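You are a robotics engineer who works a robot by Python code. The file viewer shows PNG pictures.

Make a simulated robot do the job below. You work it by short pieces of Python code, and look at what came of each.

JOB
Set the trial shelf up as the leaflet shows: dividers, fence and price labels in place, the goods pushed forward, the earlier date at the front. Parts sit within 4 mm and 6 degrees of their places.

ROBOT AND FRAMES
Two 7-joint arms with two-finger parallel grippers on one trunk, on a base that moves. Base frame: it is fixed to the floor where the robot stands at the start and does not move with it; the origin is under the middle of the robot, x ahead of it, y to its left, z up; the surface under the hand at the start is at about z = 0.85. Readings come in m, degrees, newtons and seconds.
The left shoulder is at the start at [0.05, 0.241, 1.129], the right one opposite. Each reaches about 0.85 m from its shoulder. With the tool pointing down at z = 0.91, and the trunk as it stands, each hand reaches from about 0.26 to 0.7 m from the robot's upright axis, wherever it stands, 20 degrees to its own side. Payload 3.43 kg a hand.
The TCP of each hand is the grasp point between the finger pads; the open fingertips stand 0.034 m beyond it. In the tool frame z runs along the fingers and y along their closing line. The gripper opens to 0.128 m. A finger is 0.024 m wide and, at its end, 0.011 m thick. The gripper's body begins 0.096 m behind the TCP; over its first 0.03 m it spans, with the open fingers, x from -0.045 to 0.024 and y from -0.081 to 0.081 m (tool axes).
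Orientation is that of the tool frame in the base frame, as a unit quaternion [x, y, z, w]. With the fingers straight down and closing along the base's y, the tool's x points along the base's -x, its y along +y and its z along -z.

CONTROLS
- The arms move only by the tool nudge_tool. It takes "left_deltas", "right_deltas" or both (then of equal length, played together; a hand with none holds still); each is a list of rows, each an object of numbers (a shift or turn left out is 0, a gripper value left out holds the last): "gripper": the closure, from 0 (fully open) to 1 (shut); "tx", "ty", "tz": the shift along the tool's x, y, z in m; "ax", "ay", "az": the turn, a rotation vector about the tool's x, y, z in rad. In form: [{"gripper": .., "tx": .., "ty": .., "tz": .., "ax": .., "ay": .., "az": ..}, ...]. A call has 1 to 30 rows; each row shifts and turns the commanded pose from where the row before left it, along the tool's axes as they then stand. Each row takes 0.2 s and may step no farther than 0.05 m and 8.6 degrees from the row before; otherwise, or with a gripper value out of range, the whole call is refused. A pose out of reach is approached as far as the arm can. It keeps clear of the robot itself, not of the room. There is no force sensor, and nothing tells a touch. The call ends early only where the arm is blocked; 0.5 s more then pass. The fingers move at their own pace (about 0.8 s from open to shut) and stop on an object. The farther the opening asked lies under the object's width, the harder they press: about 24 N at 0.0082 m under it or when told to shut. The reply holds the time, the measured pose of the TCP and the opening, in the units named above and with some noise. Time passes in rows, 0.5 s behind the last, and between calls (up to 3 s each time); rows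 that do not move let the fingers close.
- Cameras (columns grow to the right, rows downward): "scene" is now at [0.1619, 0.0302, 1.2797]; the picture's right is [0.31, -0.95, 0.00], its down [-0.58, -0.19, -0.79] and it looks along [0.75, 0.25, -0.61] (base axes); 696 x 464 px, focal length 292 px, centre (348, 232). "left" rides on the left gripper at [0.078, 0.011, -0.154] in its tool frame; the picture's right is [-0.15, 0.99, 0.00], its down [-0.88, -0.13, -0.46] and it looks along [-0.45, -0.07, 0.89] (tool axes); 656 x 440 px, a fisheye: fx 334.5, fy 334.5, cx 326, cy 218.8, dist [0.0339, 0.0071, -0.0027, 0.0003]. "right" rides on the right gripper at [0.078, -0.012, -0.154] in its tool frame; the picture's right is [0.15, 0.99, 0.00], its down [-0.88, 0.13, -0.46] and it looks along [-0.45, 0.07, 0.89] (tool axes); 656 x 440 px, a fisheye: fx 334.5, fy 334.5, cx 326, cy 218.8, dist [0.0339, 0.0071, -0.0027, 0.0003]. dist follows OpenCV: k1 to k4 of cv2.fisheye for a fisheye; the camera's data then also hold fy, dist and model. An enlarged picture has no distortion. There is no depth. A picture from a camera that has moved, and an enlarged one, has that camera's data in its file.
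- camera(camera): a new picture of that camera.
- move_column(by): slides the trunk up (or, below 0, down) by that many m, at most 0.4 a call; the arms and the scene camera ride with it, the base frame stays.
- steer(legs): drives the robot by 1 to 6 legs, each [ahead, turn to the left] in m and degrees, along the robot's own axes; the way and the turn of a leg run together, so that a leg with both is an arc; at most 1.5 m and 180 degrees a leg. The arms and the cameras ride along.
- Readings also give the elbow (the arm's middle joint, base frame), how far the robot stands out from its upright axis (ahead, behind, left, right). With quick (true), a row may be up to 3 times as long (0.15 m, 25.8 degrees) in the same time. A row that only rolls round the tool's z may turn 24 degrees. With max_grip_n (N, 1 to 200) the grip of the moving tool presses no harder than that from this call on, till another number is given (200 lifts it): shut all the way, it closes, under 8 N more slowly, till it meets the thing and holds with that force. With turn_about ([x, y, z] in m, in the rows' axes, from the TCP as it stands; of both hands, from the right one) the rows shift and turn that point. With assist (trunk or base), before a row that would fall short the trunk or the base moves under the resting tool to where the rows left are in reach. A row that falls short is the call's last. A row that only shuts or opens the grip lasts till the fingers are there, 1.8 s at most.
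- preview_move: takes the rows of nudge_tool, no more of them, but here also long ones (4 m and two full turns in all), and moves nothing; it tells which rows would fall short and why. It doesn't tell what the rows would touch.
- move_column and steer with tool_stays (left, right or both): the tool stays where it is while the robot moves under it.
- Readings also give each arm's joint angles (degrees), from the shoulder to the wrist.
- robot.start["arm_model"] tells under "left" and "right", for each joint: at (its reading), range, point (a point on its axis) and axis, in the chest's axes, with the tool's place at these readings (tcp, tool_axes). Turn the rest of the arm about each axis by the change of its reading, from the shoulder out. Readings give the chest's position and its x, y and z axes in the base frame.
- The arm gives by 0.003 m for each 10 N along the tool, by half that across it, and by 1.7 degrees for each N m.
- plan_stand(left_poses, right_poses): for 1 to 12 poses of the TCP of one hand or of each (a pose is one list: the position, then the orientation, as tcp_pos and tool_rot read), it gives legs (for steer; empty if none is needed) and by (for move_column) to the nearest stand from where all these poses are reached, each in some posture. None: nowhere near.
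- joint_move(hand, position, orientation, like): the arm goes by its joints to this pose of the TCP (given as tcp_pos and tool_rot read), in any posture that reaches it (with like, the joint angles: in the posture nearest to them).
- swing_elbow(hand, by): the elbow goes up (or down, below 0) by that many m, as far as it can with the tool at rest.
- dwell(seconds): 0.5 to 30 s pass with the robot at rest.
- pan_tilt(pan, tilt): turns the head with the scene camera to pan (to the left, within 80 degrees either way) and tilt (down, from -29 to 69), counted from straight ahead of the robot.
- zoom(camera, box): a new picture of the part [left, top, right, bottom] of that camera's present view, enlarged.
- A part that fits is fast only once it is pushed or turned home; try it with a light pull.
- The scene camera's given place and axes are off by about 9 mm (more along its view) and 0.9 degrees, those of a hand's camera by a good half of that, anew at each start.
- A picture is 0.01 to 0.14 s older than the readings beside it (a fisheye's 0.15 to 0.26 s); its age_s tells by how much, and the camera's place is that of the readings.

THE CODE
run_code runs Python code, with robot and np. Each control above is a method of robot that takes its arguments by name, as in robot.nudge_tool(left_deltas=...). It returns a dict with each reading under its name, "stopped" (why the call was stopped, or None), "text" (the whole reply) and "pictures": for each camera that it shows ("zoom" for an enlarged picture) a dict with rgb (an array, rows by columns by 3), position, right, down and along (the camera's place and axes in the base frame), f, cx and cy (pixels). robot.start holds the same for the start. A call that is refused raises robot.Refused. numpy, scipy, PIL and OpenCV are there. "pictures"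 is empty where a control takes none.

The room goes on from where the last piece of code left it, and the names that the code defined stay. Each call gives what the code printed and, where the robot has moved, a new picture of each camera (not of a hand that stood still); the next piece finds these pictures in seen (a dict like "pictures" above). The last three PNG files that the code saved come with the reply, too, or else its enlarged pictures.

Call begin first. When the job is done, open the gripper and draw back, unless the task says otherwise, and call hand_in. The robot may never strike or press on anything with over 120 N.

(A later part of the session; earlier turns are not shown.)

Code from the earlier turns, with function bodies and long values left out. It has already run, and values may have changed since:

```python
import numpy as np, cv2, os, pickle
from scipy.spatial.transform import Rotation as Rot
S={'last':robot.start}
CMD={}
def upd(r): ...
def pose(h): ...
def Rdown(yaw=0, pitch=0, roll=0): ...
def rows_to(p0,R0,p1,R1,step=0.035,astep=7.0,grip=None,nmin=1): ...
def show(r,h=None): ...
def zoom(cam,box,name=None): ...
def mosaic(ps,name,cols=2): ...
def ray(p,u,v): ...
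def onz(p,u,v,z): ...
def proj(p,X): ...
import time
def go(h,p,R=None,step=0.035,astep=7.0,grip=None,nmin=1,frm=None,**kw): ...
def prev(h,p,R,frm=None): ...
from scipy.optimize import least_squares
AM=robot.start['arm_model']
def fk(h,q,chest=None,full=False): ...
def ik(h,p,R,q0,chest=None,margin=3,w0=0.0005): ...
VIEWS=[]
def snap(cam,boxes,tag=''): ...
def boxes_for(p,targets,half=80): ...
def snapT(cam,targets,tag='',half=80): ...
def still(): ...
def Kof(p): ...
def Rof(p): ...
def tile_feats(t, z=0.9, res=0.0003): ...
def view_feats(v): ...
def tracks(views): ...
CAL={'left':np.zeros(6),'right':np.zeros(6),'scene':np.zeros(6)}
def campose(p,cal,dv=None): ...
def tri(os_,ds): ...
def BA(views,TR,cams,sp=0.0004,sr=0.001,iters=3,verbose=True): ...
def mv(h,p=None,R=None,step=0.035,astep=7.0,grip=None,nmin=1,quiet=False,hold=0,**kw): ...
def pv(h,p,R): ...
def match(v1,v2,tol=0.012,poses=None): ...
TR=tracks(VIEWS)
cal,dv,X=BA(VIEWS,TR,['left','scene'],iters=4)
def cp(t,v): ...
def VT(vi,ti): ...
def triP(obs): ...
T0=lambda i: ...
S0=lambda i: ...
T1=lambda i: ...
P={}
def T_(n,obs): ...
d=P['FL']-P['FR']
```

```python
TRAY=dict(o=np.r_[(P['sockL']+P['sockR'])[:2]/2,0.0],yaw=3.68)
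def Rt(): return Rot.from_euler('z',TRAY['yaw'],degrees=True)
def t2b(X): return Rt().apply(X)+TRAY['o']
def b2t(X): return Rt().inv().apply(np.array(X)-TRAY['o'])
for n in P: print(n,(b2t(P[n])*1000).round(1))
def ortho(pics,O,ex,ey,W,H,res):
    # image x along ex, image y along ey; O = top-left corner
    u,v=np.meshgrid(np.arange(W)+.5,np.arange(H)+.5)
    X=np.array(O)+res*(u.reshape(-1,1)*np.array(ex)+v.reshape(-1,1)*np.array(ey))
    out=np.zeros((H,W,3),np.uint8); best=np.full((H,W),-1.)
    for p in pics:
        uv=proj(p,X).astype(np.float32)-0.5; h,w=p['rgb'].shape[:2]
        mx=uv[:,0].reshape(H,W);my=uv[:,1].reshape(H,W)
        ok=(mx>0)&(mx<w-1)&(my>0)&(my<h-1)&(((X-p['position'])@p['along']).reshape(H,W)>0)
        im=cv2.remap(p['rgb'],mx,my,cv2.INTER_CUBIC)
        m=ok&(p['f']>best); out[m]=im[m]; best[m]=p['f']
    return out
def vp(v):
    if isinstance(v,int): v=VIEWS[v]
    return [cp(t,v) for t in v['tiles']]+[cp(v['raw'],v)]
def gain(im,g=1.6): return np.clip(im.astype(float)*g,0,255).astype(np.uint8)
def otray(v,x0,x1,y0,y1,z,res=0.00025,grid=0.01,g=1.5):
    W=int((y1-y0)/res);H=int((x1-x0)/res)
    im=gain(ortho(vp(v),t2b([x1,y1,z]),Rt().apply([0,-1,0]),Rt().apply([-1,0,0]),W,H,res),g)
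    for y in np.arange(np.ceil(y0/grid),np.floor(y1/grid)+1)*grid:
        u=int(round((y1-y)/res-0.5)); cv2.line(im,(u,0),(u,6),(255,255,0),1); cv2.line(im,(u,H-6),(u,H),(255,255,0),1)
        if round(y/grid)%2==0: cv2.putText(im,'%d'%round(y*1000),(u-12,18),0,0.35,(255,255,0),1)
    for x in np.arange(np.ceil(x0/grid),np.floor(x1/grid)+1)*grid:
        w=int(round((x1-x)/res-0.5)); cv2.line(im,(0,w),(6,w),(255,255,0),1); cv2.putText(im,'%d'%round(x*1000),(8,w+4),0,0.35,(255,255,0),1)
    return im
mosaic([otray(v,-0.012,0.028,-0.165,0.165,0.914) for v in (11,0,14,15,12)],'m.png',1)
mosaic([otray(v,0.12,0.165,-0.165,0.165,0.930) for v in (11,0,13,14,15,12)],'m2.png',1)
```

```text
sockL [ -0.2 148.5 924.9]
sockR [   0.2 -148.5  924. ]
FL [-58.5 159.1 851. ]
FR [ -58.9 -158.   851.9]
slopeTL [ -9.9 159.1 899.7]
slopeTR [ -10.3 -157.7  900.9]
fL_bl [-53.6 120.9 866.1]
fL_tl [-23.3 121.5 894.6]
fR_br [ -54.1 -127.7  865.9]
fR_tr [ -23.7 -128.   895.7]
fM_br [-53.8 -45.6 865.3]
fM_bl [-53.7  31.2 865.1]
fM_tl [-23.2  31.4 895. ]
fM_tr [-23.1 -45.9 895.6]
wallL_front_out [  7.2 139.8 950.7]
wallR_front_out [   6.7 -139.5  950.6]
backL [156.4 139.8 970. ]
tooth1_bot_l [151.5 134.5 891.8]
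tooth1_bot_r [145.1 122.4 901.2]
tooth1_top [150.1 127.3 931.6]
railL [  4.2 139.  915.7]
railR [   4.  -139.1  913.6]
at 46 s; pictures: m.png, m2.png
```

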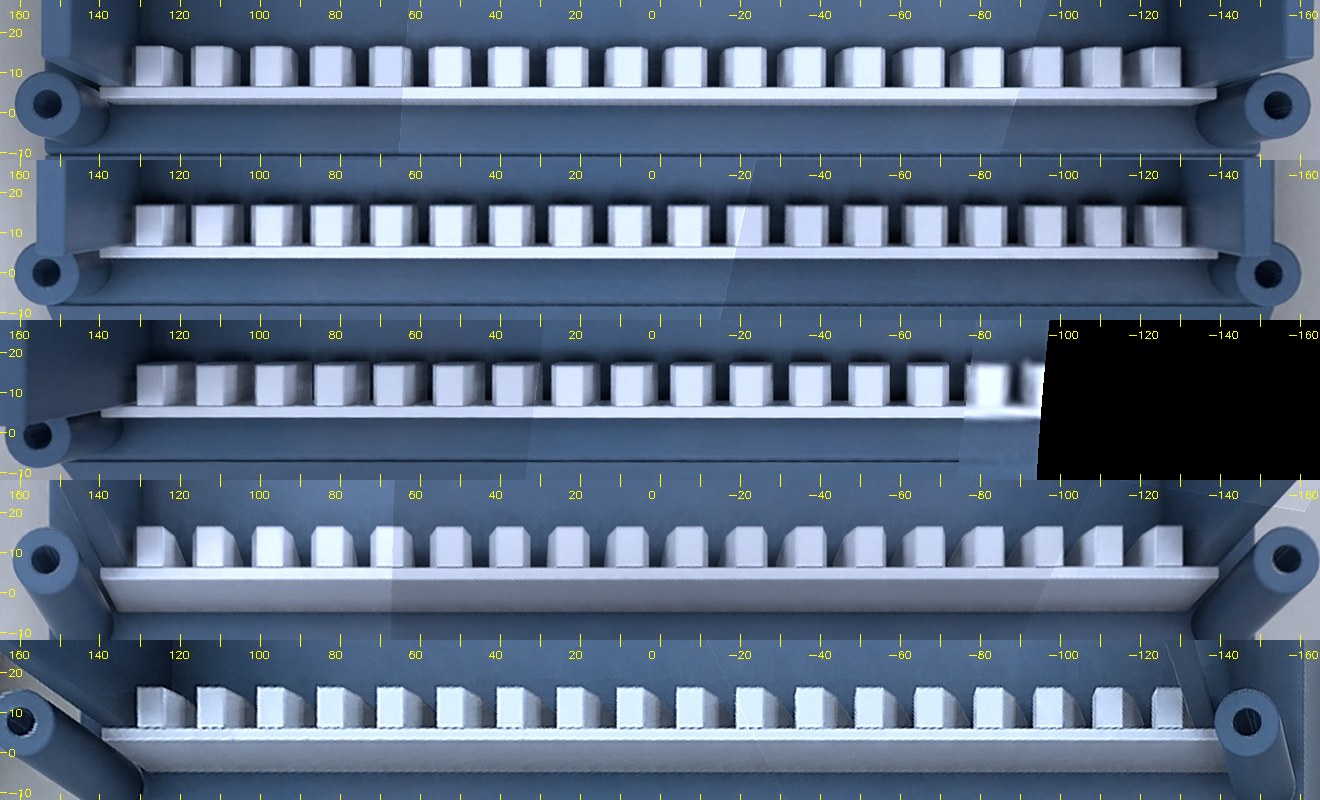

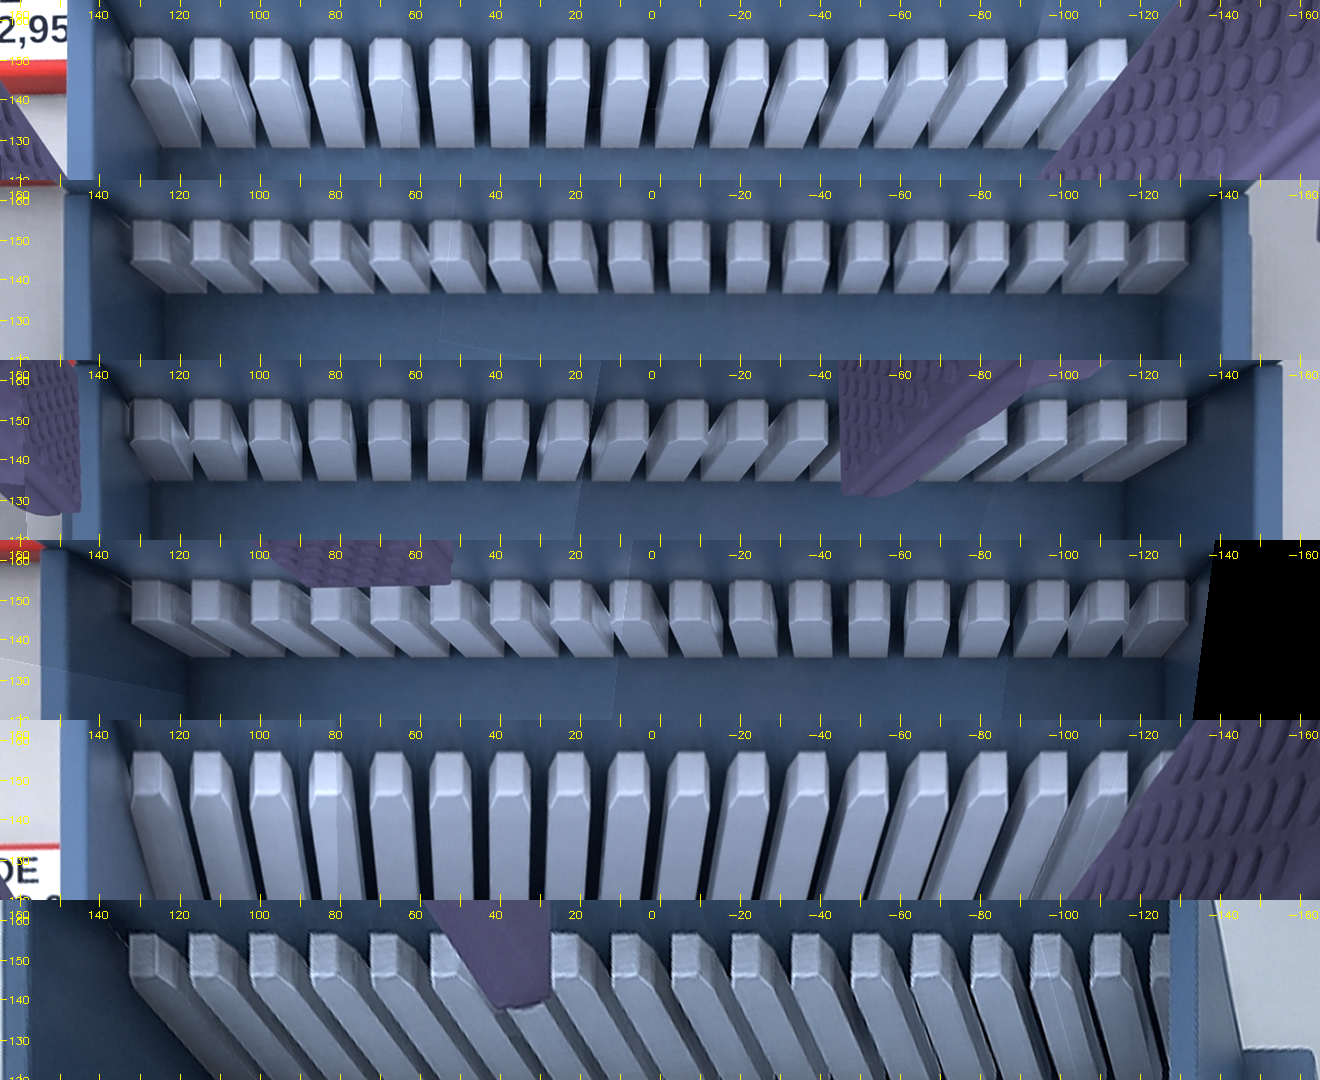

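```python
def ikbest(h,p,R,chest=None,n=12,seed=0):
    rg=np.array(AM[h]['range']); rs=np.random.RandomState(seed); out=[]
    mid=rg.mean(1); half=(rg[:,1]-rg[:,0])/2
    for k in range(n):
        q0=np.array(S['last'][h+'_joint angles']) if k==0 else mid+half*rs.uniform(-.7,.7,7)
        def f(q):
            Pp,A=fk(h,q,chest)
            return np.r_[(Pp-p)*1000,(A*R.inv()).as_rotvec()*300,((q-mid)/half)**4*0.5]
        s=least_squares(f,np.clip(q0,rg[:,0]+.1,rg[:,1]-.1),bounds=(rg[:,0],rg[:,1]),max_nfev=60)
        e=f(s.x); m=np.min(np.minimum(s.x-rg[:,0],rg[:,1]-s.x))
        out.append((np.linalg.norm(e[:6]),m,s.x))
    ok=[o for o in out if o[0]<1]
    if not ok: return 'none (%.1f)'%min(o[0] for o in out)
    return [(round(o[1],1),o[2].round(0)) for o in (ok[0],max(ok,key=lambda o:o[1]))]
for p,R in [([0.46,-0.06,0.93],Rdown(0)),([0.46,-0.12,0.93],Rdown(0)),([0.46,-0.12,1.02],Rdown(0)),([0.44,-0.05,1.05],Rdown(0))]:
    print(p,ikbest('left',np.array(p),R,n=5)); print('   ',pv('left',p,R))
mosaic([VIEWS[12]['tiles'][i] for i in (10,11,12,13)],'m.png')
```

```text
[0.46, -0.06, 0.93] [(np.float64(22.9), array([ 101.,   -0.,  -98.,   74.,  -77.,   86., -107.])), (np.float64(22.9), array([ 101.,   -0.,  -98.,   74.,  -77.,   86., -107.]))]
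    left hand would fall short: row 5, 6, 7, 8 (row 5: joint 1, 2 at its end (1 is at the shoulder); short by 0.036 m and 2.0 degrees; another posture of the arm reaches the last pose; with assist the robot looks for a place from which the rows are in reach)
[0.46, -0.12, 0.93] [(np.float64(11.0), array([ 100.,  -12.,  -98.,   60.,  -76.,   87., -109.])), (np.float64(11.1), array([ 99., -12., -96.,  60., 102., -88.,  71.]))]
    left hand would fall short: row 5, 6, 7, 8, 9 (row 5: joint 1, 2 at its end (1 is at the shoulder); short by 0.041 m and 2.0 degrees; another posture of the arm reaches the last pose; with assist the robot looks for a place from which the rows are in reach)
[0.46, -0.12, 1.02] [(np.float64(9.2), array([ 112.,  -14.,  -98.,   54.,  -64.,   92., -113.])), (np.float64(9.4), array([111., -14., -95.,  54., 112., -94.,  68.]))]
    left hand would fall short: row 5, 6, 7, 8, 9 (row 5: joint 2 at its end (1 is at the shoulder); short by 0.042 m and 2.0 degrees; another posture of the arm reaches the last pose; with assist the robot looks for a place from which the rows are in reach)
[0.44, -0.05, 1.05] [(np.float64(23.9), array([ 119.,    1., -100.,   74.,  -59.,   90., -110.])), (np.float64(23.9), array([ 119.,    1., -100.,   74.,  -59.,   90., -110.]))]
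    left hand would fall short: row 5, 6, 7, 8 (row 5: joint 2 at its end (1 is at the shoulder); short by 0.028 m and 2.0 degrees; another posture of the arm reaches the last pose; with assist the robot looks for a place from which the rows are in reach)
at 46 s; pictures: scene, m.png
```

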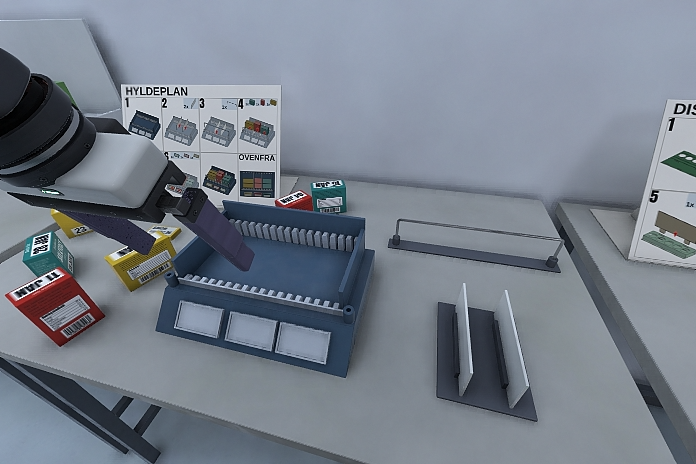

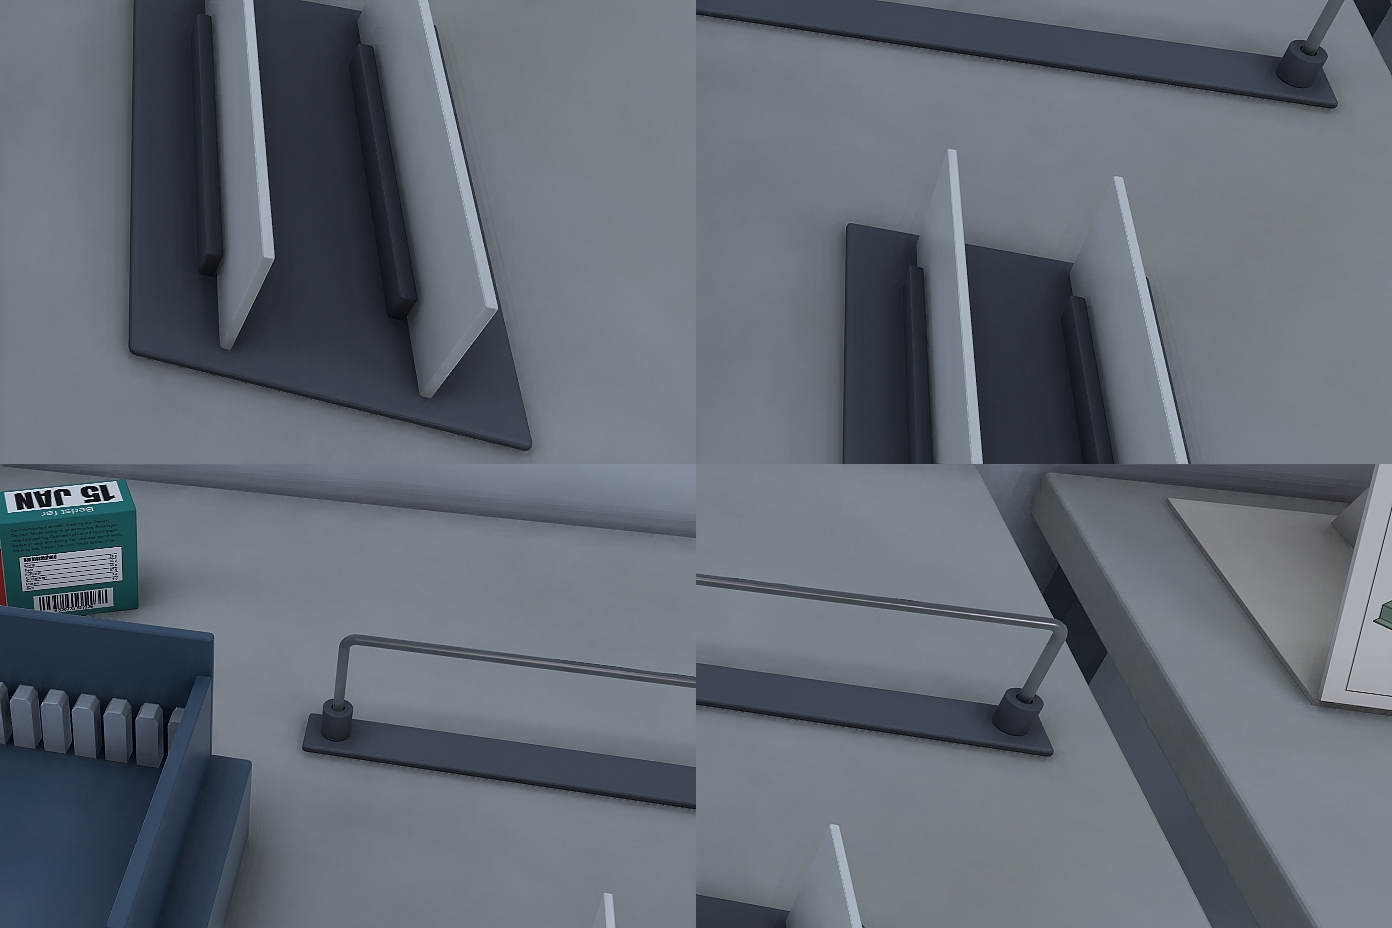

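```python
print(pv('right',[0.25,-0.45,1.17],Rdown(0)))
mv('right',[0.25,-0.45,1.17],Rdown(0))
print(pv('left',[0.40,0.36,1.17],Rdown(0)))
mv('left',[0.40,0.36,1.17],Rdown(0))
tp=np.array([0.42,0.18,1.15])
q,e1,e2=ik('left',tp,Rdown(0),np.array([130,35,-105,95,125,-100,65.]),margin=8); print(q,e1,e2)
q0=np.array(S['last']['left_joint angles'])
for s in np.linspace(0,1,11):
    p,R,pts=fk('left',q0+(q-q0)*s,full=True); print(p,R.apply([0,0,1]),pts[3])
```

```text
right hand would fall short: row 3, 4, 5 (row 3: joint 1, 6 at its end (1 is at the shoulder); short by 0.028 m and 0.0 degrees; another posture of the arm reaches the last pose; with assist the robot looks for a place from which the rows are in reach)
right at [ 0.2883 -0.3412  1.168 ] err mm [ 38.3 108.8  -2. ] deg [0.34 0.   0.11] w 0.1278 q [169.0, 66.4, -126.0, 111.2, -49.0, 115.4, -135.4]
every row is in reach
left at [0.3998 0.3597 1.1737] err mm [-0.2 -0.3  3.7] deg [-0.11  0.11 -0.11] w 0.1279 q [-22.8, 127.8, 48.0, 89.0, 126.1, -107.0, 27.5]
[ 132.8864   36.3489 -101.6992   91.363   124.7193 -103.51     55.6045] 6.70969969374756e-05 1.0836536626565454e-05
[0.398  0.3597 1.1736] [-0.0024 -0.0037 -1.    ] [0.1395 0.4771 1.3108]
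[0.3696 0.4242 1.1729] [ 0.0646 -0.1124 -0.9916] [0.0855 0.508  1.2849]
[0.3485 0.4613 1.1502] [ 0.1198 -0.2563 -0.9591] [0.0519 0.5313 1.241 ]
[0.3449 0.4675 1.1171] [ 0.1481 -0.4101 -0.8999] [0.0442 0.546  1.1901]
[0.3594 0.4443 1.0883] [ 0.1328 -0.5449 -0.8279] [0.0625 0.5512 1.1444]
[0.3838 0.3978 1.0741] [ 0.0706 -0.6331 -0.7708] [0.1015 0.547  1.115 ]
[0.4067 0.3379 1.0767] [-0.02   -0.6531 -0.757 ] [0.1517 0.5337 1.1096]
[0.4203 0.2759 1.091 ] [-0.1024 -0.5935 -0.7983] [0.2013 0.512  1.1308]
[0.4235 0.2233 1.1093] [-0.137  -0.4546 -0.8801] [0.2384 0.4831 1.1758]
[0.4214 0.1895 1.1279] [-0.1004 -0.2492 -0.9632] [0.2541 0.4484 1.2373]
[0.42 0.18 1.15] [ 0.  0. -1.] [0.2431 0.4093 1.3049]
at 49 s; pictures: scene, right, left
```

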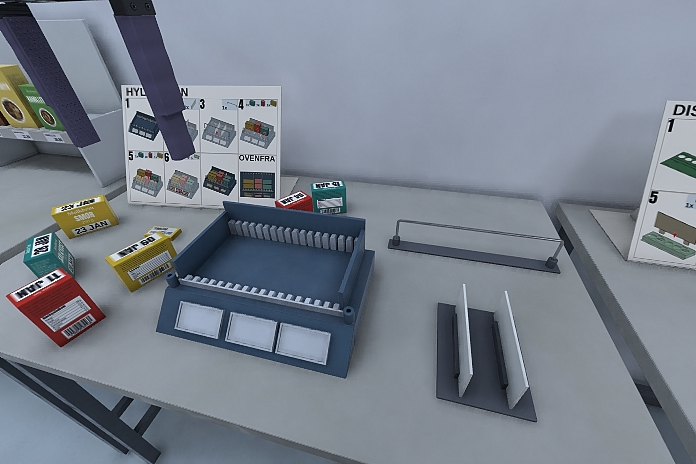

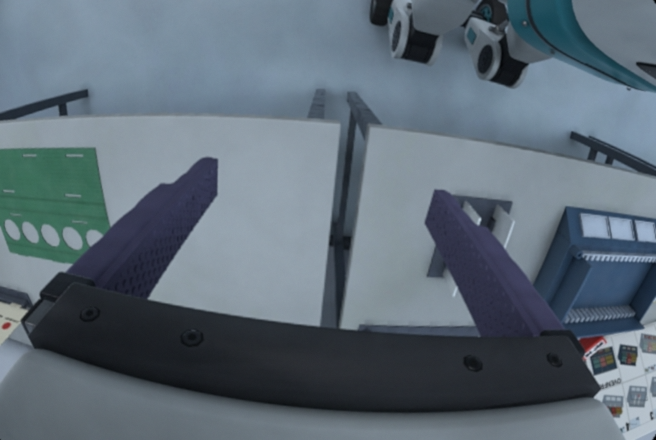

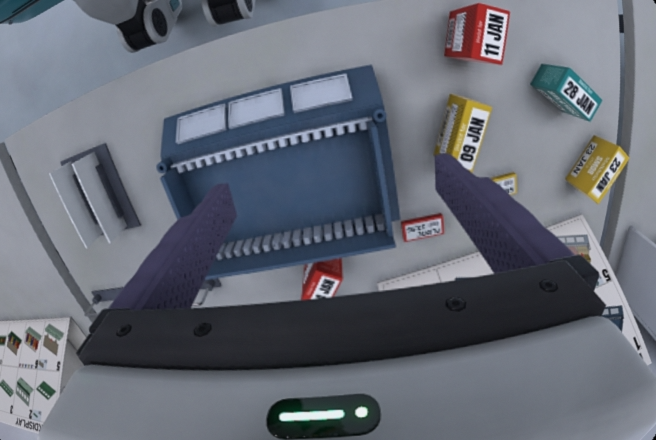

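```python
CMD['right']=(pose('right')[0],Rdown(0))
def mv(h,p=None,R=None,step=0.035,astep=7.0,grip=None,nmin=1,quiet=False,hold=0,check=True,**kw):
    p0,R0=CMD[h]
    if R is None: R=R0
    if p is None: p=p0
    p=np.array(p,float)
    rows=rows_to(p0,R0,p,R,step,astep,grip,nmin)+[dict(tx=0.0)]*hold
    if check and (np.linalg.norm(p-p0)>0.01 or (R*R0.inv()).magnitude()>0.05):
        s=pv(h,p,R)
        if 'every row' not in s: raise RuntimeError(s)
    ok=True
    for i in range(0,len(rows),30):
        r=upd(robot.nudge_tool(**{h+'_deltas':rows[i:i+30]},**kw))
        if r['stopped'] or 'short' in r['text']: print('STOPPED',r['stopped']); print(r['text']); ok=False; break
    pp,RR=pose(h)
    e=(pp-p)*1000; ea=np.degrees((RR*R.inv()).as_rotvec())
    CMD[h]=(p,R) if ok else (pp,RR)
    if not quiet: print(h,'at',pp,'err mm',e.round(1),'deg',ea.round(2),'w',r[h+'_grip_width'],'q',r[h+'_joint angles'])
    if not ok: raise RuntimeError('stopped')
    return r
def jm(h,p,R,like=None):
    kw={} if like is None else dict(like=[float(x) for x in like])
    r=upd(robot.joint_move(hand=h,position=[float(x) for x in p],orientation=[float(x) for x in R.as_quat()],**kw))
    CMD[h]=(np.array(p,float),R); show(r,h); return r
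for p in ([0.36,-0.48,1.12],[0.34,-0.42,1.14]): print(pv('right',p,Rdown(0)))
try:
    r=jm('left',tp,Rdown(0),q); print(r['text'])
except robot.Refused as e: print('refused',e)
```

```text
right hand would fall short: row 1 (row 1: joint 1, 6 at its end (1 is at the shoulder); short by 0.02 m and 0.0 degrees; another posture of the arm reaches the last pose; with assist the robot looks for a place from which the rows are in reach)
every row is in reach
left pos [0.421, 0.1797, 1.1506] rot [0.002, 1.0, -0.001, -0.001] w 0.1279 q [129.9, 36.8, -97.1, 91.4, 122.8, -105.9, 57.0]
time_s: 54.2
left_tcp_pos: [0.421, 0.1797, 1.1506]
left_tool_rot: [0.002, 1.0, -0.001, -0.001]
left_grip_width: 0.1279
left_joint angles: [129.9, 36.8, -97.1, 91.4, 122.8, -105.9, 57.0]
left_elbow: [0.2518, 0.4124, 1.294]
right_tcp_pos: [0.2886, -0.3413, 1.168]
right_tool_rot: [-0.001, 1.0, 0.0, 0.001]
right_grip_width: 0.1278
right_joint angles: [169.4, 65.9, -126.6, 111.0, -48.9, 115.2, -135.5]
right_elbow: [0.0906, -0.5164, 1.2637]
trunk travel left (down, up): [-0.3, 0.101]
robot x, y, heading: [0.0014, 0.003, -0.0]
stands out: [0.467, 0.28, 0.476, 0.588]
chest position: [-0.0009, -0.0001, 1.1296]
chest axes: [[1.0, 0.0, 0.0], [0.0, 1.0, 0.0], [0.0, 0.0, 1.0]]
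head pan, tilt: [18.2, 37.5]
at 54 s; pictures: scene, left
```

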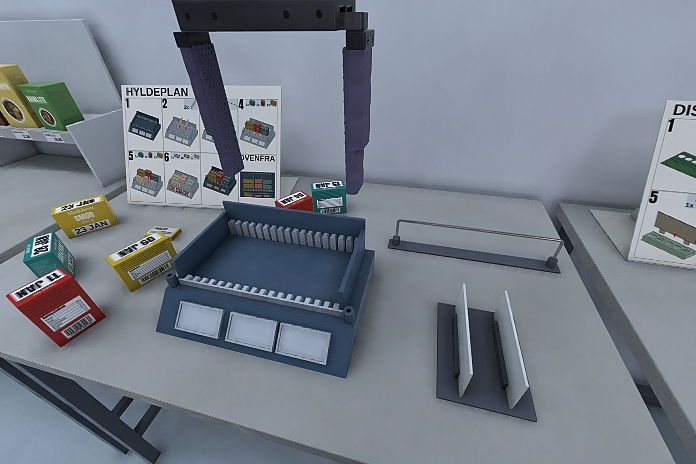

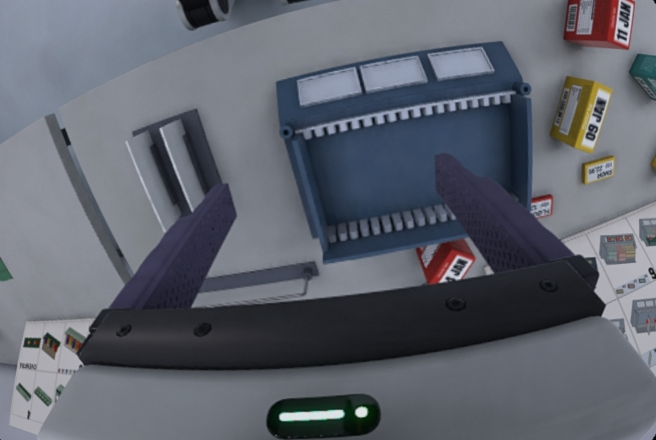

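```python
mv('right',[0.34,-0.42,1.14],Rdown(0))
DT=[[0.40,-0.09,0.9],[0.52,-0.09,0.9],[0.42,0.12,0.92],[0.67,0.08,0.89],[0.69,-0.22,0.89],[0.68,-0.07,0.9],[0.57,0.15,0.93]]
mv('left',[0.47,0.04,1.06],Rdown(0),hold=2)
v=snapT('left',DT,'D0',half=70); print(v['id'],len(v['tiles']))
mv('left',[0.46,-0.07,1.02],Rdown(0),hold=2)
v=snapT('left',DT,'D1',half=70); print(v['id'],len(v['tiles']))
mosaic(VIEWS[-2]['tiles'][:2]+VIEWS[-1]['tiles'][:2],'m.png')
```

```text
right at [ 0.3403 -0.4202  1.1413] err mm [ 0.3 -0.2  1.3] deg [ 0.11  0.23 -0.11] w 0.1278 q [163.6, 70.3, -131.0, 100.2, -63.0, 115.6, -152.4]
left at [0.4706 0.0415 1.0611] err mm [0.6 1.5 1.1] deg [-0.11  0.11 -0.23] w 0.1279 q [119.1, 14.4, -100.7, 79.2, 118.2, -92.5, 62.5]
16 6
left at [ 0.4611 -0.0688  1.0203] err mm [1.1 1.2 0.3] deg [-0.11  0.11 -0.23] w 0.1279 q [114.3, -3.6, -100.8, 66.9, 117.2, -88.9, 67.6]
17 5
at 59 s; pictures: scene, right, left, m.png
```

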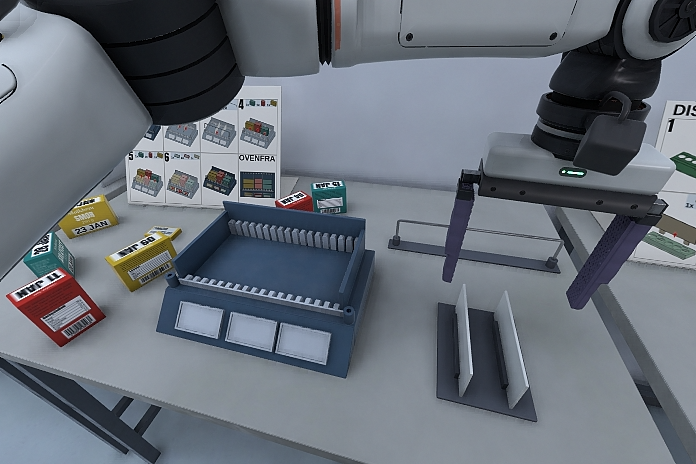

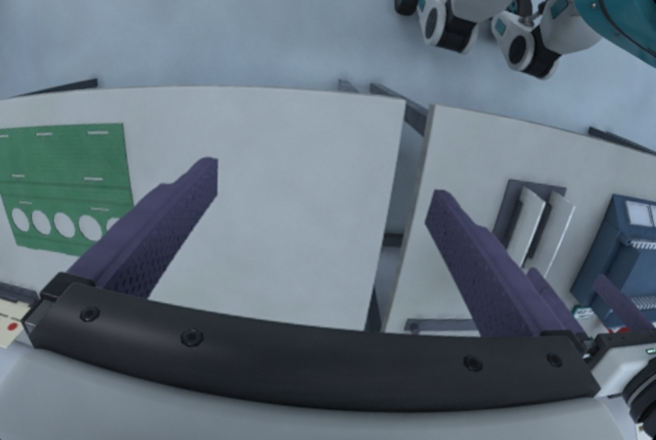

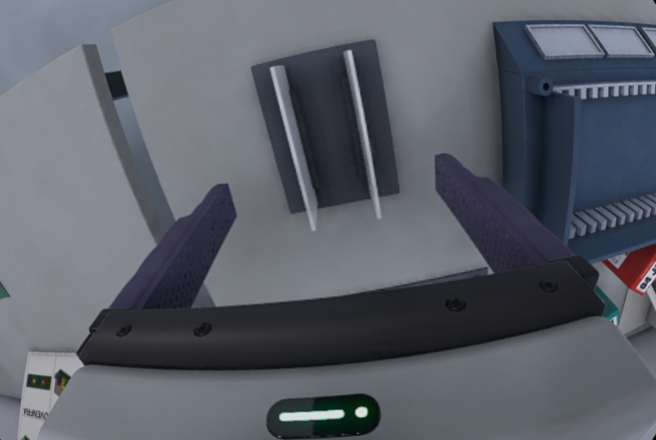

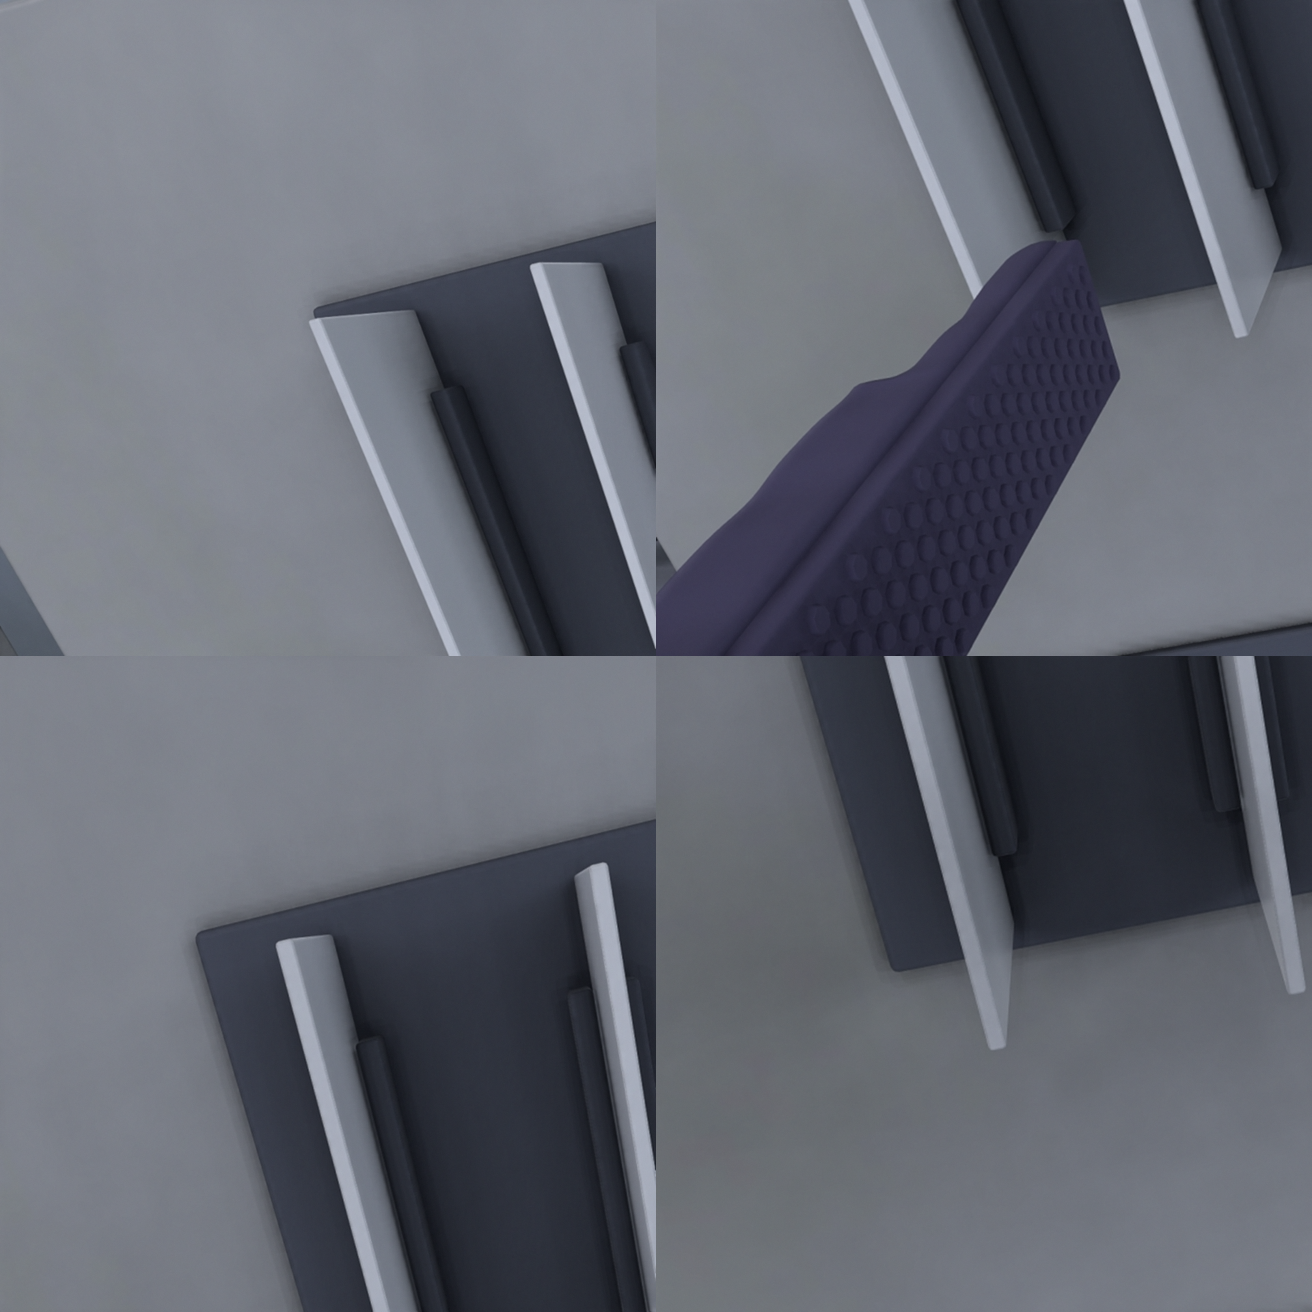

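```python
D0=lambda i:VT(16,i); D1=lambda i:VT(17,i)
T_('A_tf',[(D0(0),537,265),(D1(0),599,210),(S0(10),268,259)])
T_('A_tb',[(D0(1),586,336),(D1(1),641,337),(S0(11),256,150)])
T_('B_tf',[(D0(0),314,320),(D1(0),285,286),(S0(10),491,308)])
T_('B_tb',[(D1(1),342,392),(S0(11),422,177)])
T_('A_bf',[(D0(0),602,263),(S0(10),221,348)])
T_('B_bf',[(D0(0),414,311),(D1(0),332,279),(S0(10),421,396)])
for k in 'AB':
    d=P[k+'_tb']-P[k+'_tf']; print(k,np.linalg.norm(d),np.degrees(np.arctan2(d[1],d[0])),(P[k+'_tb']+P[k+'_tf'])/2)
from scipy.ndimage import map_coordinates
def rayhit(o,X,boxes,eps=0.0015):
    # boxes: (centre, Rmat, half) ; True where the segment o->X passes through a box
    hit=np.zeros(len(X),bool); L=np.linalg.norm(X-o,axis=1); d=(X-o)/L[:,None]
    for c,R,hf in boxes:
        oo=R.T@(o-c); dd=d@R; dd=np.where(abs(dd)<1e-9,1e-9,dd)
        t1=(-hf-oo)/dd;t2=(hf-oo)/dd
        tn=np.minimum(t1,t2).max(1);tf=np.maximum(t1,t2).min(1)
        hit|=(tn<tf)&(tn<L-eps)&(tf>0)
    return hit
def bx(lo,hi,R=np.eye(3),o=np.zeros(3)):
    lo=np.array(lo,float);hi=np.array(hi,float); return (o+R@((lo+hi)/2),R,np.abs(hi-lo)/2)
def hand_boxes(st,h='left'):
    p=np.array(st[h+'_tcp_pos']);R=Rot.from_quat(st[h+'_tool_rot']).as_matrix();w=st[h+'_grip_width']/2
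    return [bx([-.015,w-.002,-.1],[.015,w+.016,.036],R,p),bx([-.015,-w-.016,-.1],[.015,-w+.002,.036],R,p),
            bx([-.015,w,-.1],[.015,w+.024,-.0],R,p),bx([-.015,-w-.024,-.1],[.015,-w,-.0],R,p),bx([-.045,-.088,-.145],[.029,.088,-.092],R,p)]
def samp(segs,sp=0.004):
    I=[];Sx=[]
    for k,(a,b) in enumerate(segs):
        L=np.linalg.norm(np.array(b)-a); n=max(1,int(L/sp))
        I+= [k]*n; Sx+=list((np.arange(n)+.5)/n)
    return np.array(I),np.array(Sx)
def pts_of(segs,I,Sx):
    A=np.array(segs,float); T=A[I,1]-A[I,0]; return A[I,0]+T*Sx[:,None],T/np.linalg.norm(T,axis=1)[:,None]
def imgf(t):
    if 'blur' not in t: t['blur']=cv2.GaussianBlur(np.sqrt(t['rgb'].astype(np.float32))*16,(0,0),1.0)
    return t['blur']
def measure(v,X,T,search,boxes,ming=1.5,useraw=False):
    raw=v['tiles']+([v['raw']] if useraw else []); pics=[cp(t,v) for t in raw]
    o=pics[0]['position']; vis=~rayhit(o,X,boxes+hand_boxes(v['state']))
    best=np.full(len(X),-1);bf=np.zeros(len(X))
    for k,p in enumerate(pics):
        uv=proj(p,X);h,w=p['rgb'].shape[:2]
        ok=vis&(uv[:,0]>8)&(uv[:,0]<w-8)&(uv[:,1]>8)&(uv[:,1]<h-8)&((X-o)@p['along']>0.02)&(p['f']>bf)
        best[ok]=k;bf[ok]=p['f']
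    out=[]
    R=Rof(pics[0])
    for k,p in enumerate(pics):
        idx=np.where(best==k)[0]
        if len(idx)==0: continue
        uv=proj(p,X[idx]);t2=proj(p,X[idx]+T[idx]*1e-4)-uv;ln=np.linalg.norm(t2,axis=1);t2/=ln[:,None]+1e-12
        n2=np.c_[-t2[:,1],t2[:,0]]; dist=np.linalg.norm(X[idx]-o,axis=1)
        rad=np.maximum(search*p['f']/dist,2.0); N=int(np.ceil(rad.max()))+2
        s=np.arange(-N,N+.01,0.5); im=imgf(raw[k])
        prof=0
        for a in (-3,-1.5,0,1.5,3):
            c=uv[:,None,:]+n2[:,None,:]*s[None,:,None]+a*t2[:,None,:]-0.5
            prof=prof+cv2.remap(im,c[...,0].astype(np.float32),c[...,1].astype(np.float32),cv2.INTER_LINEAR,borderMode=cv2.BORDER_REPLICATE)/5
        g=np.linalg.norm(prof[:,2:]-prof[:,:-2],axis=2)/1.73; sg=s[1:-1]
        loc=(g[:,1:-1]>=g[:,2:])&(g[:,1:-1]>=g[:,:-2])
        sc=g[:,1:-1]*loc*np.exp(-0.5*(sg[None,1:-1]/rad[:,None])**2)*(abs(sg[None,1:-1])<=rad[:,None])
        j=sc.argmax(1)+1; ar=np.arange(len(idx))
        gm,g0,gp=g[ar,j-1],g[ar,j],g[ar,j+1]
        off=sg[j]+0.5*np.clip(0.5*(gm-gp)/(gm-2*g0+gp-1e-9),-1,1)
        for m in ar[(sc.max(1)>0)&(g0>ming)&(ln/1e-4*dist/p['f']>0.25)]:
            q=uv[m]+n2[m]*off[m]
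            d1=ray(p,*q)[1];d2=ray(p,*(q+t2[m]*5))[1];n=np.cross(d1,d2);n/=np.linalg.norm(n)
            out.append((idx[m],R.T@n))
    return np.array([i for i,_ in out],int),np.array([n for _,n in out]).reshape(-1,3)
def fit(views,model,x0,sig,searches=(0.002,0.001,0.0006),sp=0.004,free_views=(),vs=(0.001,0.002),verbose=True,ming=1.5,useraw=False):
    # model(x)->(segments,occluder boxes); the poses of free_views are adjusted too
    x0=np.array(x0,float);sig=np.array(sig,float);x=x0.copy();n=len(x0)
    fv=[v for v in views if any(v is u for u in free_views)]
    for v in fv: v.setdefault('dv',np.zeros(6))
    for srch in searches:
        segs,boxes=model(x); I,Sx=samp(segs,sp); X,T=pts_of(segs,I,Sx)
        M=[measure(v,X,T,srch,boxes,ming,useraw) for v in views]
        def res(y,sep=False):
            X=pts_of(model(y[:n])[0],I,Sx)[0]; out=[];k=n
            for v,(idx,nn) in zip(views,M):
                dv=v.get('dv')
                if any(v is u for u in fv): dv=y[k:k+6];k+=6
                o,R=campose(v['raw'],CAL[v['cam']],dv)
                out.append(((X[idx]-o)*(nn@R.T)).sum(1))
            if sep: return out
            r=np.concatenate(out)/(srch*0.3); r=np.sign(r)*np.sqrt(np.log1p(r*r))
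            pri=[(y[:n]-x0)/sig]+[y[n+6*i:n+6*i+6]/np.repeat(vs,3) for i in range(len(fv))]
            return np.concatenate([r]+pri)
        y=np.concatenate([x]+[v['dv'] for v in fv])
        s=least_squares(res,y,x_scale=np.r_[sig,np.tile(np.repeat(vs,3),len(fv))],max_nfev=25)
        x=s.x[:n]
        for i,v in enumerate(fv): v['dv']=s.x[n+6*i:n+6*i+6]
    if verbose: print('fit:',[(len(r),round(float(np.median(abs(r)))*1000,2)) if len(r) else 0 for r in res(s.x,True)])
    fit.sd=np.sqrt(np.diag(np.linalg.inv(s.jac.T@s.jac)))[:n]
    return x
def overlay(p,segs,boxes=None,col=(255,0,0),im=None,g=1.3):
    im=gain(p['rgb'],g) if im is None else im
    I,Sx=samp(segs,0.001);X,_=pts_of(segs,I,Sx)
    ok=(X-p['position'])@p['along']>0.02
    if boxes: ok&=~rayhit(np.array(p['position']),X,boxes)
    for u,v in proj(p,X[ok]):
        if 0<=u<im.shape[1] and 0<=v<im.shape[0]: im[int(v),int(u)]=col
    return im
def rect(c,a,b): 
    c,a,b=map(np.array,(c,a,b)); q=[c-a-b,c+a-b,c+a+b,c-a+b]; return [(q[i],q[(i+1)%4]) for i in range(4)]
def circ(c,r,n=12):
    a=np.arange(n+1)*2*np.pi/n; r=r/np.cos(np.pi/n); q=np.array(c)+r*np.c_[np.cos(a),np.sin(a),0*a]; return [(q[i],q[i+1]) for i in range(n)]
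TP=dict(x=TRAY['o'][0],y=TRAY['o'][1],yaw=np.radians(3.68),hw=.1585,sbx=-.0587,sbz=.851,sy=.1485,sz=.9245,sr=.008,hr=.0033,rx0=.0037,rx1=.0065,rz=.9147,tx=.0165,th=.0032,
        bx0=.1445,bx1=.1545,bz=.9327,wi=.135,wo=.139,wz=.9505,wbx=.1585,wbz=.970,fx=-.0385,fz=.8804,fa=np.radians(45),fw=.0385,fh=.0213,ft=.003)
def tray_local(q):
    s=[]
    s.append(([q['sbx'],-q['hw'],q['sbz']],[q['sbx'],q['hw'],q['sbz']]))
    for sg in (1,-1):
        s.append(([q['sbx'],sg*q['hw'],q['sbz']],[q['sbx']+.048,sg*q['hw'],q['sbz']+.048]))
        s+=circ([0,sg*q['sy'],q['sz']],q['sr'])+circ([0,sg*q['sy'],q['sz']],q['hr'],8)
        s+=[([.009,sg*q[k],q['wz']],[.152,sg*q[k],q['wz']]) for k in('wi','wo')]
    s+=[([q['rx0'],-.137,q['rz']],[q['rx0'],.137,q['rz']]),([q['wbx'],-.137,q['wbz']],[q['wbx'],.137,q['wbz']])]
    for k in range(18):
        y=-.1275+.015*k;h=q['th']
        s+=[([q['tx'],y-h,q['rz']],[q['tx'],y+h,q['rz']]),([q['bx1'],y-h,q['bz']],[q['bx1'],y+h,q['bz']]),([q['bx0'],y-h,q['bz']],[q['bx0'],y+h,q['bz']])]
        if k<17: s.append(([q['rx1'],y+.006,q['rz']],[q['rx1'],y+.009,q['rz']]))
        for sg in(1,-1): s+=[([.0075,y+sg*h,q['rz']],[.0158,y+sg*h,q['rz']]),([.1455,y+sg*h,q['bz']],[.1538,y+sg*h,q['bz']])]
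    up=np.array([np.cos(q['fa']),0,np.sin(q['fa'])])
    for y in (.0825,-.0075,-.09):
        s+=rect([q['fx'],y,q['fz']],[0,q['fw'],0],up*q['fh'])+rect([q['fx'],y,q['fz']],[0,q['fw']-q['ft'],0],up*(q['fh']-q['ft']))
    b=[([.007,.135,.9],[.1545,.139,.95]),([.007,-.139,.9],[.1545,-.135,.95]),([.1548,-.139,.9],[.1582,.139,.9697]),([-.01,-.158,.85],[.158,.158,.8995]),([-.006,.142,.9],[.006,.155,.924]),([-.006,-.155,.9],[.006,-.142,.924])]
    return np.array(s,float),b
EXTRA=[]
def tray_model(q):
    s,b=tray_local(q);R=Rot.from_euler('z',q['yaw']).as_matrix();o=np.array([q['x'],q['y'],0])
    return s@R.T+o,[bx(lo,hi,R,o) for lo,hi in b]+EXTRA
keys=list(TP); vs_=[VIEWS[i] for i in (0,1,2,3,7,10,11,12,13,14,15)]
t=time.time()
x=fit(vs_,lambda x:tray_model(dict(zip(keys,x))),[TP[k] for k in keys],[0.02 if k in('yaw','fa') else 0.001 for k in keys],searches=(0.001,0.0007,0.0005))
print(time.time()-t)
print({k:round(float(a*1000 if k not in('yaw','fa') else np.degrees(a)),2) for k,a in zip(keys,x)})
TP=dict(zip(keys,x)); segs,boxes=tray_model(TP)
mosaic([overlay(VT(11,0),segs,boxes),overlay(VT(11,3),segs,boxes),overlay(VT(12,1),segs,boxes),overlay(VT(17,2),segs,boxes)],'m.png')
```

```text
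A_tf [ 0.3814 -0.044   0.916 ] [0.3  0.62 0.4 ]
A_tb [ 0.5262 -0.0349  0.9171] [0.25 0.62 0.38]
B_tf [ 0.3851 -0.1039  0.9166] [0.44 0.56 0.28]
B_tb [ 0.5307 -0.0947  0.9163] [0.34 0.34]
A_bf [ 0.3811 -0.043   0.8571] [0.02 0.02]
B_bf [ 0.3852 -0.1026  0.8574] [0.34 0.66 0.41]
A 0.14504799123992615 3.6153594637833106 [ 0.4538 -0.0394  0.9166]
B 0.1458696124183694 3.5829002058423676 [ 0.4579 -0.0993  0.9165]
fit: [(882, 0.08), (629, 0.08), (680, 0.07), (463, 0.07), (846, 0.06), (759, 0.15), (793, 0.07), (940, 0.08), (485, 0.08), (582, 0.08), (797, 0.17)]
7.576370477676392
{'x': 410.4, 'y': 268.31, 'yaw': 3.65, 'hw': 158.64, 'sbx': -59.44, 'sbz': 851.68, 'sy': 149.07, 'sz': 923.53, 'sr': 7.9, 'hr': 3.31, 'rx0': 2.98, 'rx1': 5.94, 'rz': 913.48, 'tx': 16.1, 'th': 3.44, 'bx0': 143.76, 'bx1': 154.0, 'bz': 931.45, 'wi': 133.4, 'wo': 139.73, 'wz': 951.32, 'wbx': 158.17, 'wbz': 972.24, 'fx': -39.04, 'fz': 880.76, 'fa': 44.89, 'fw': 38.5, 'fh': 21.48, 'ft': 2.77}
at 59 s; pictures: m.png
```

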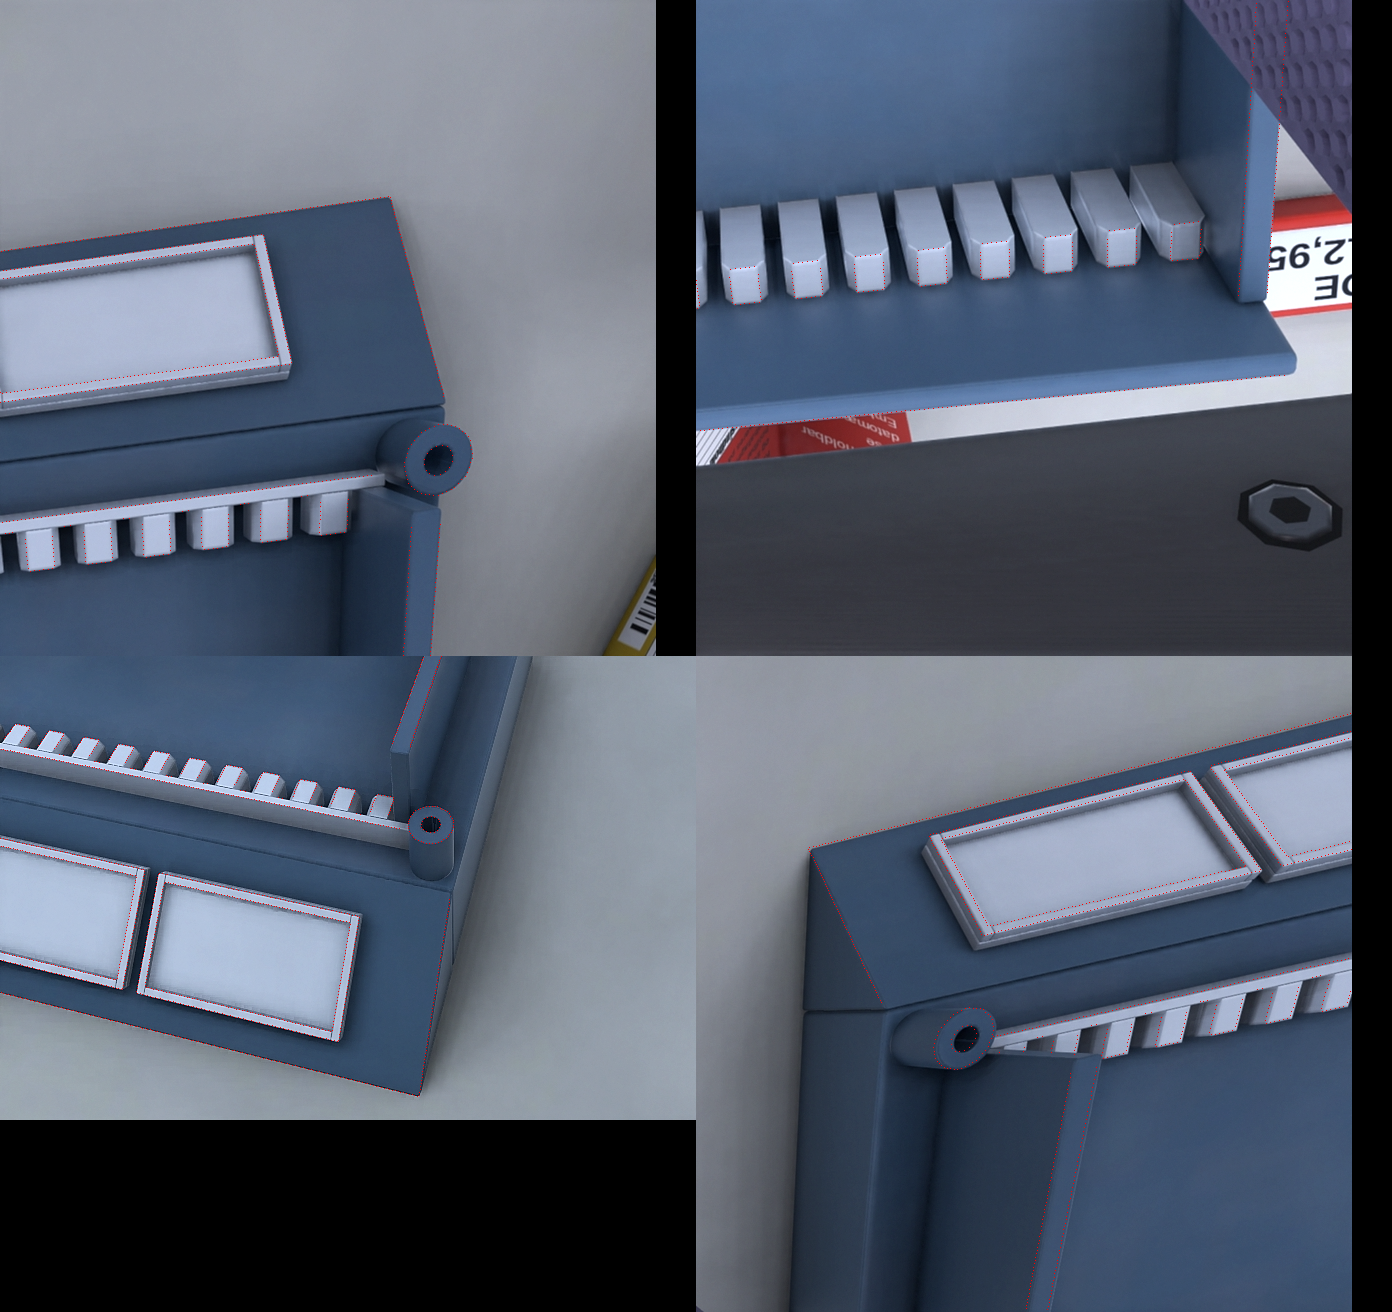

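```python
TRAY=dict(o=np.array([TP['x'],TP['y'],0]),yaw=np.degrees(TP['yaw']))
def gval(w): return float(np.clip(1-w/0.128,0,1))
def grip(h,w=None,g=None,**kw):
    r=upd(robot.nudge_tool(**{h+'_deltas':[dict(gripper=gval(w) if g is None else g)]},**kw)); print('width',r[h+'_grip_width'],r['stopped']); return r
def rel(h,d,rv=(0,0,0),**kw):
    p,R=CMD[h]; return mv(h,p+np.array(d),Rot.from_rotvec(rv)*R,**kw)
def fine(h,p,R,tol=0.0006,atol=0.2,n=4,k=0.7):
    for i in range(n):
        pp,RR=pose(h); e=np.array(p)-pp; a=(R*RR.inv()).as_rotvec()
        if np.abs(e).max()<tol and np.degrees(np.abs(a).max())<atol: break
        rel(h,e*k,a*k*(np.degrees(np.abs(a))>0.12),quiet=True,check=False)
    pp,RR=pose(h); print('fine',i,'err mm',((pp-p)*1000).round(1),'deg',np.degrees((RR*R.inv()).as_rotvec()).round(2))
def box_segs(c,R,hf):
    s=[]
    for ax in range(3):
        o=[i for i in range(3) if i!=ax]
        for a in(-1,1):
            for b in(-1,1):
                v=np.zeros(3);v[o[0]]=a*hf[o[0]];v[o[1]]=b*hf[o[1]];e=np.zeros(3);e[ax]=hf[ax]*0.94
                s.append((c+R@(v-e),c+R@(v+e)))
    return s
def div_model(x):
    R=Rot.from_euler('xyz',x[3:6]).as_matrix(); hf=np.array(x[6:9])/2
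    return box_segs(np.array(x[:3]),R,hf),[(np.array(x[:3]),R,hf-0.0002)]
loc=[VIEWS[16],VIEWS[17]]
fit(loc,lambda x:tray_model(TP),[0],[1],free_views=loc,vs=(0.0006,0.0015))
for v in loc: print(v['dv'][:3]*1000,np.degrees(v['dv'][3:]))
DV={}
for k in 'AB':
    c=(P[k+'_tb']+P[k+'_tf'])/2-[0,0,0.03]
    DV[k]=fit([VIEWS[12],VIEWS[16],VIEWS[17]],div_model,np.r_[c,0,0,np.radians(3.6),.146,.004,.06],[.002]*3+[.02]*3+[.002,.001,.002],searches=(0.001,0.0007,0.0005),sp=0.002)
    print(k,DV[k][:3],np.degrees(DV[k][3:6]),DV[k][6:]*1000)
gA=DV['A'][:3]+[0,0,0.034]
mv('left',gA+[0,0,0.05],Rdown(3.65),grip=gval(0.03),nmin=4)
fine('left',gA+[0,0,0.05],Rdown(3.65))
rel('left',[0,0,-0.05],step=0.015)
fine('left',gA,Rdown(3.65))
```

```text
fit: [(223, 0.06), (332, 0.05)]
[ 0.4598 -0.0098 -0.1769] [ 0.0603  0.0348 -0.0077]
[ 0.5698 -0.8718 -0.4506] [0.067  0.1743 0.0036]
fit: [(231, 0.17), (239, 0.07), (213, 0.04)]
A [ 0.454  -0.0397  0.8864] [-0.1425 -0.0184  3.6383] [145.7288   3.4249  60.1581]
fit: [(260, 0.12), (194, 0.18), (234, 0.04)]
B [ 0.4578 -0.0997  0.8855] [-0.3204 -0.1301  3.6179] [145.744    3.3804  61.8626]
left at [ 0.4539 -0.039   0.9702] err mm [-0.1  0.7 -0.2] deg [-0.11 -0.12 -0.33] w 0.0301 q [111.8, 2.9, -104.7, 78.6, 114.2, -81.9, 74.6]
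fine 3 err mm [-1.9 -1.   1.8] deg [-0.11 -0.   -0.21]
left at [ 0.4522 -0.04    0.9209] err mm [-0.6 -0.1 -0.2] deg [-0.11 -0.   -0.24] w 0.0301 q [108.2, 2.4, -108.3, 80.4, 111.4, -76.6, 76.0]
fine 3 err mm [-0.3 -1.2  0.3] deg [-0.11 -0.    0.25]
at 65 s; pictures: scene, left
```

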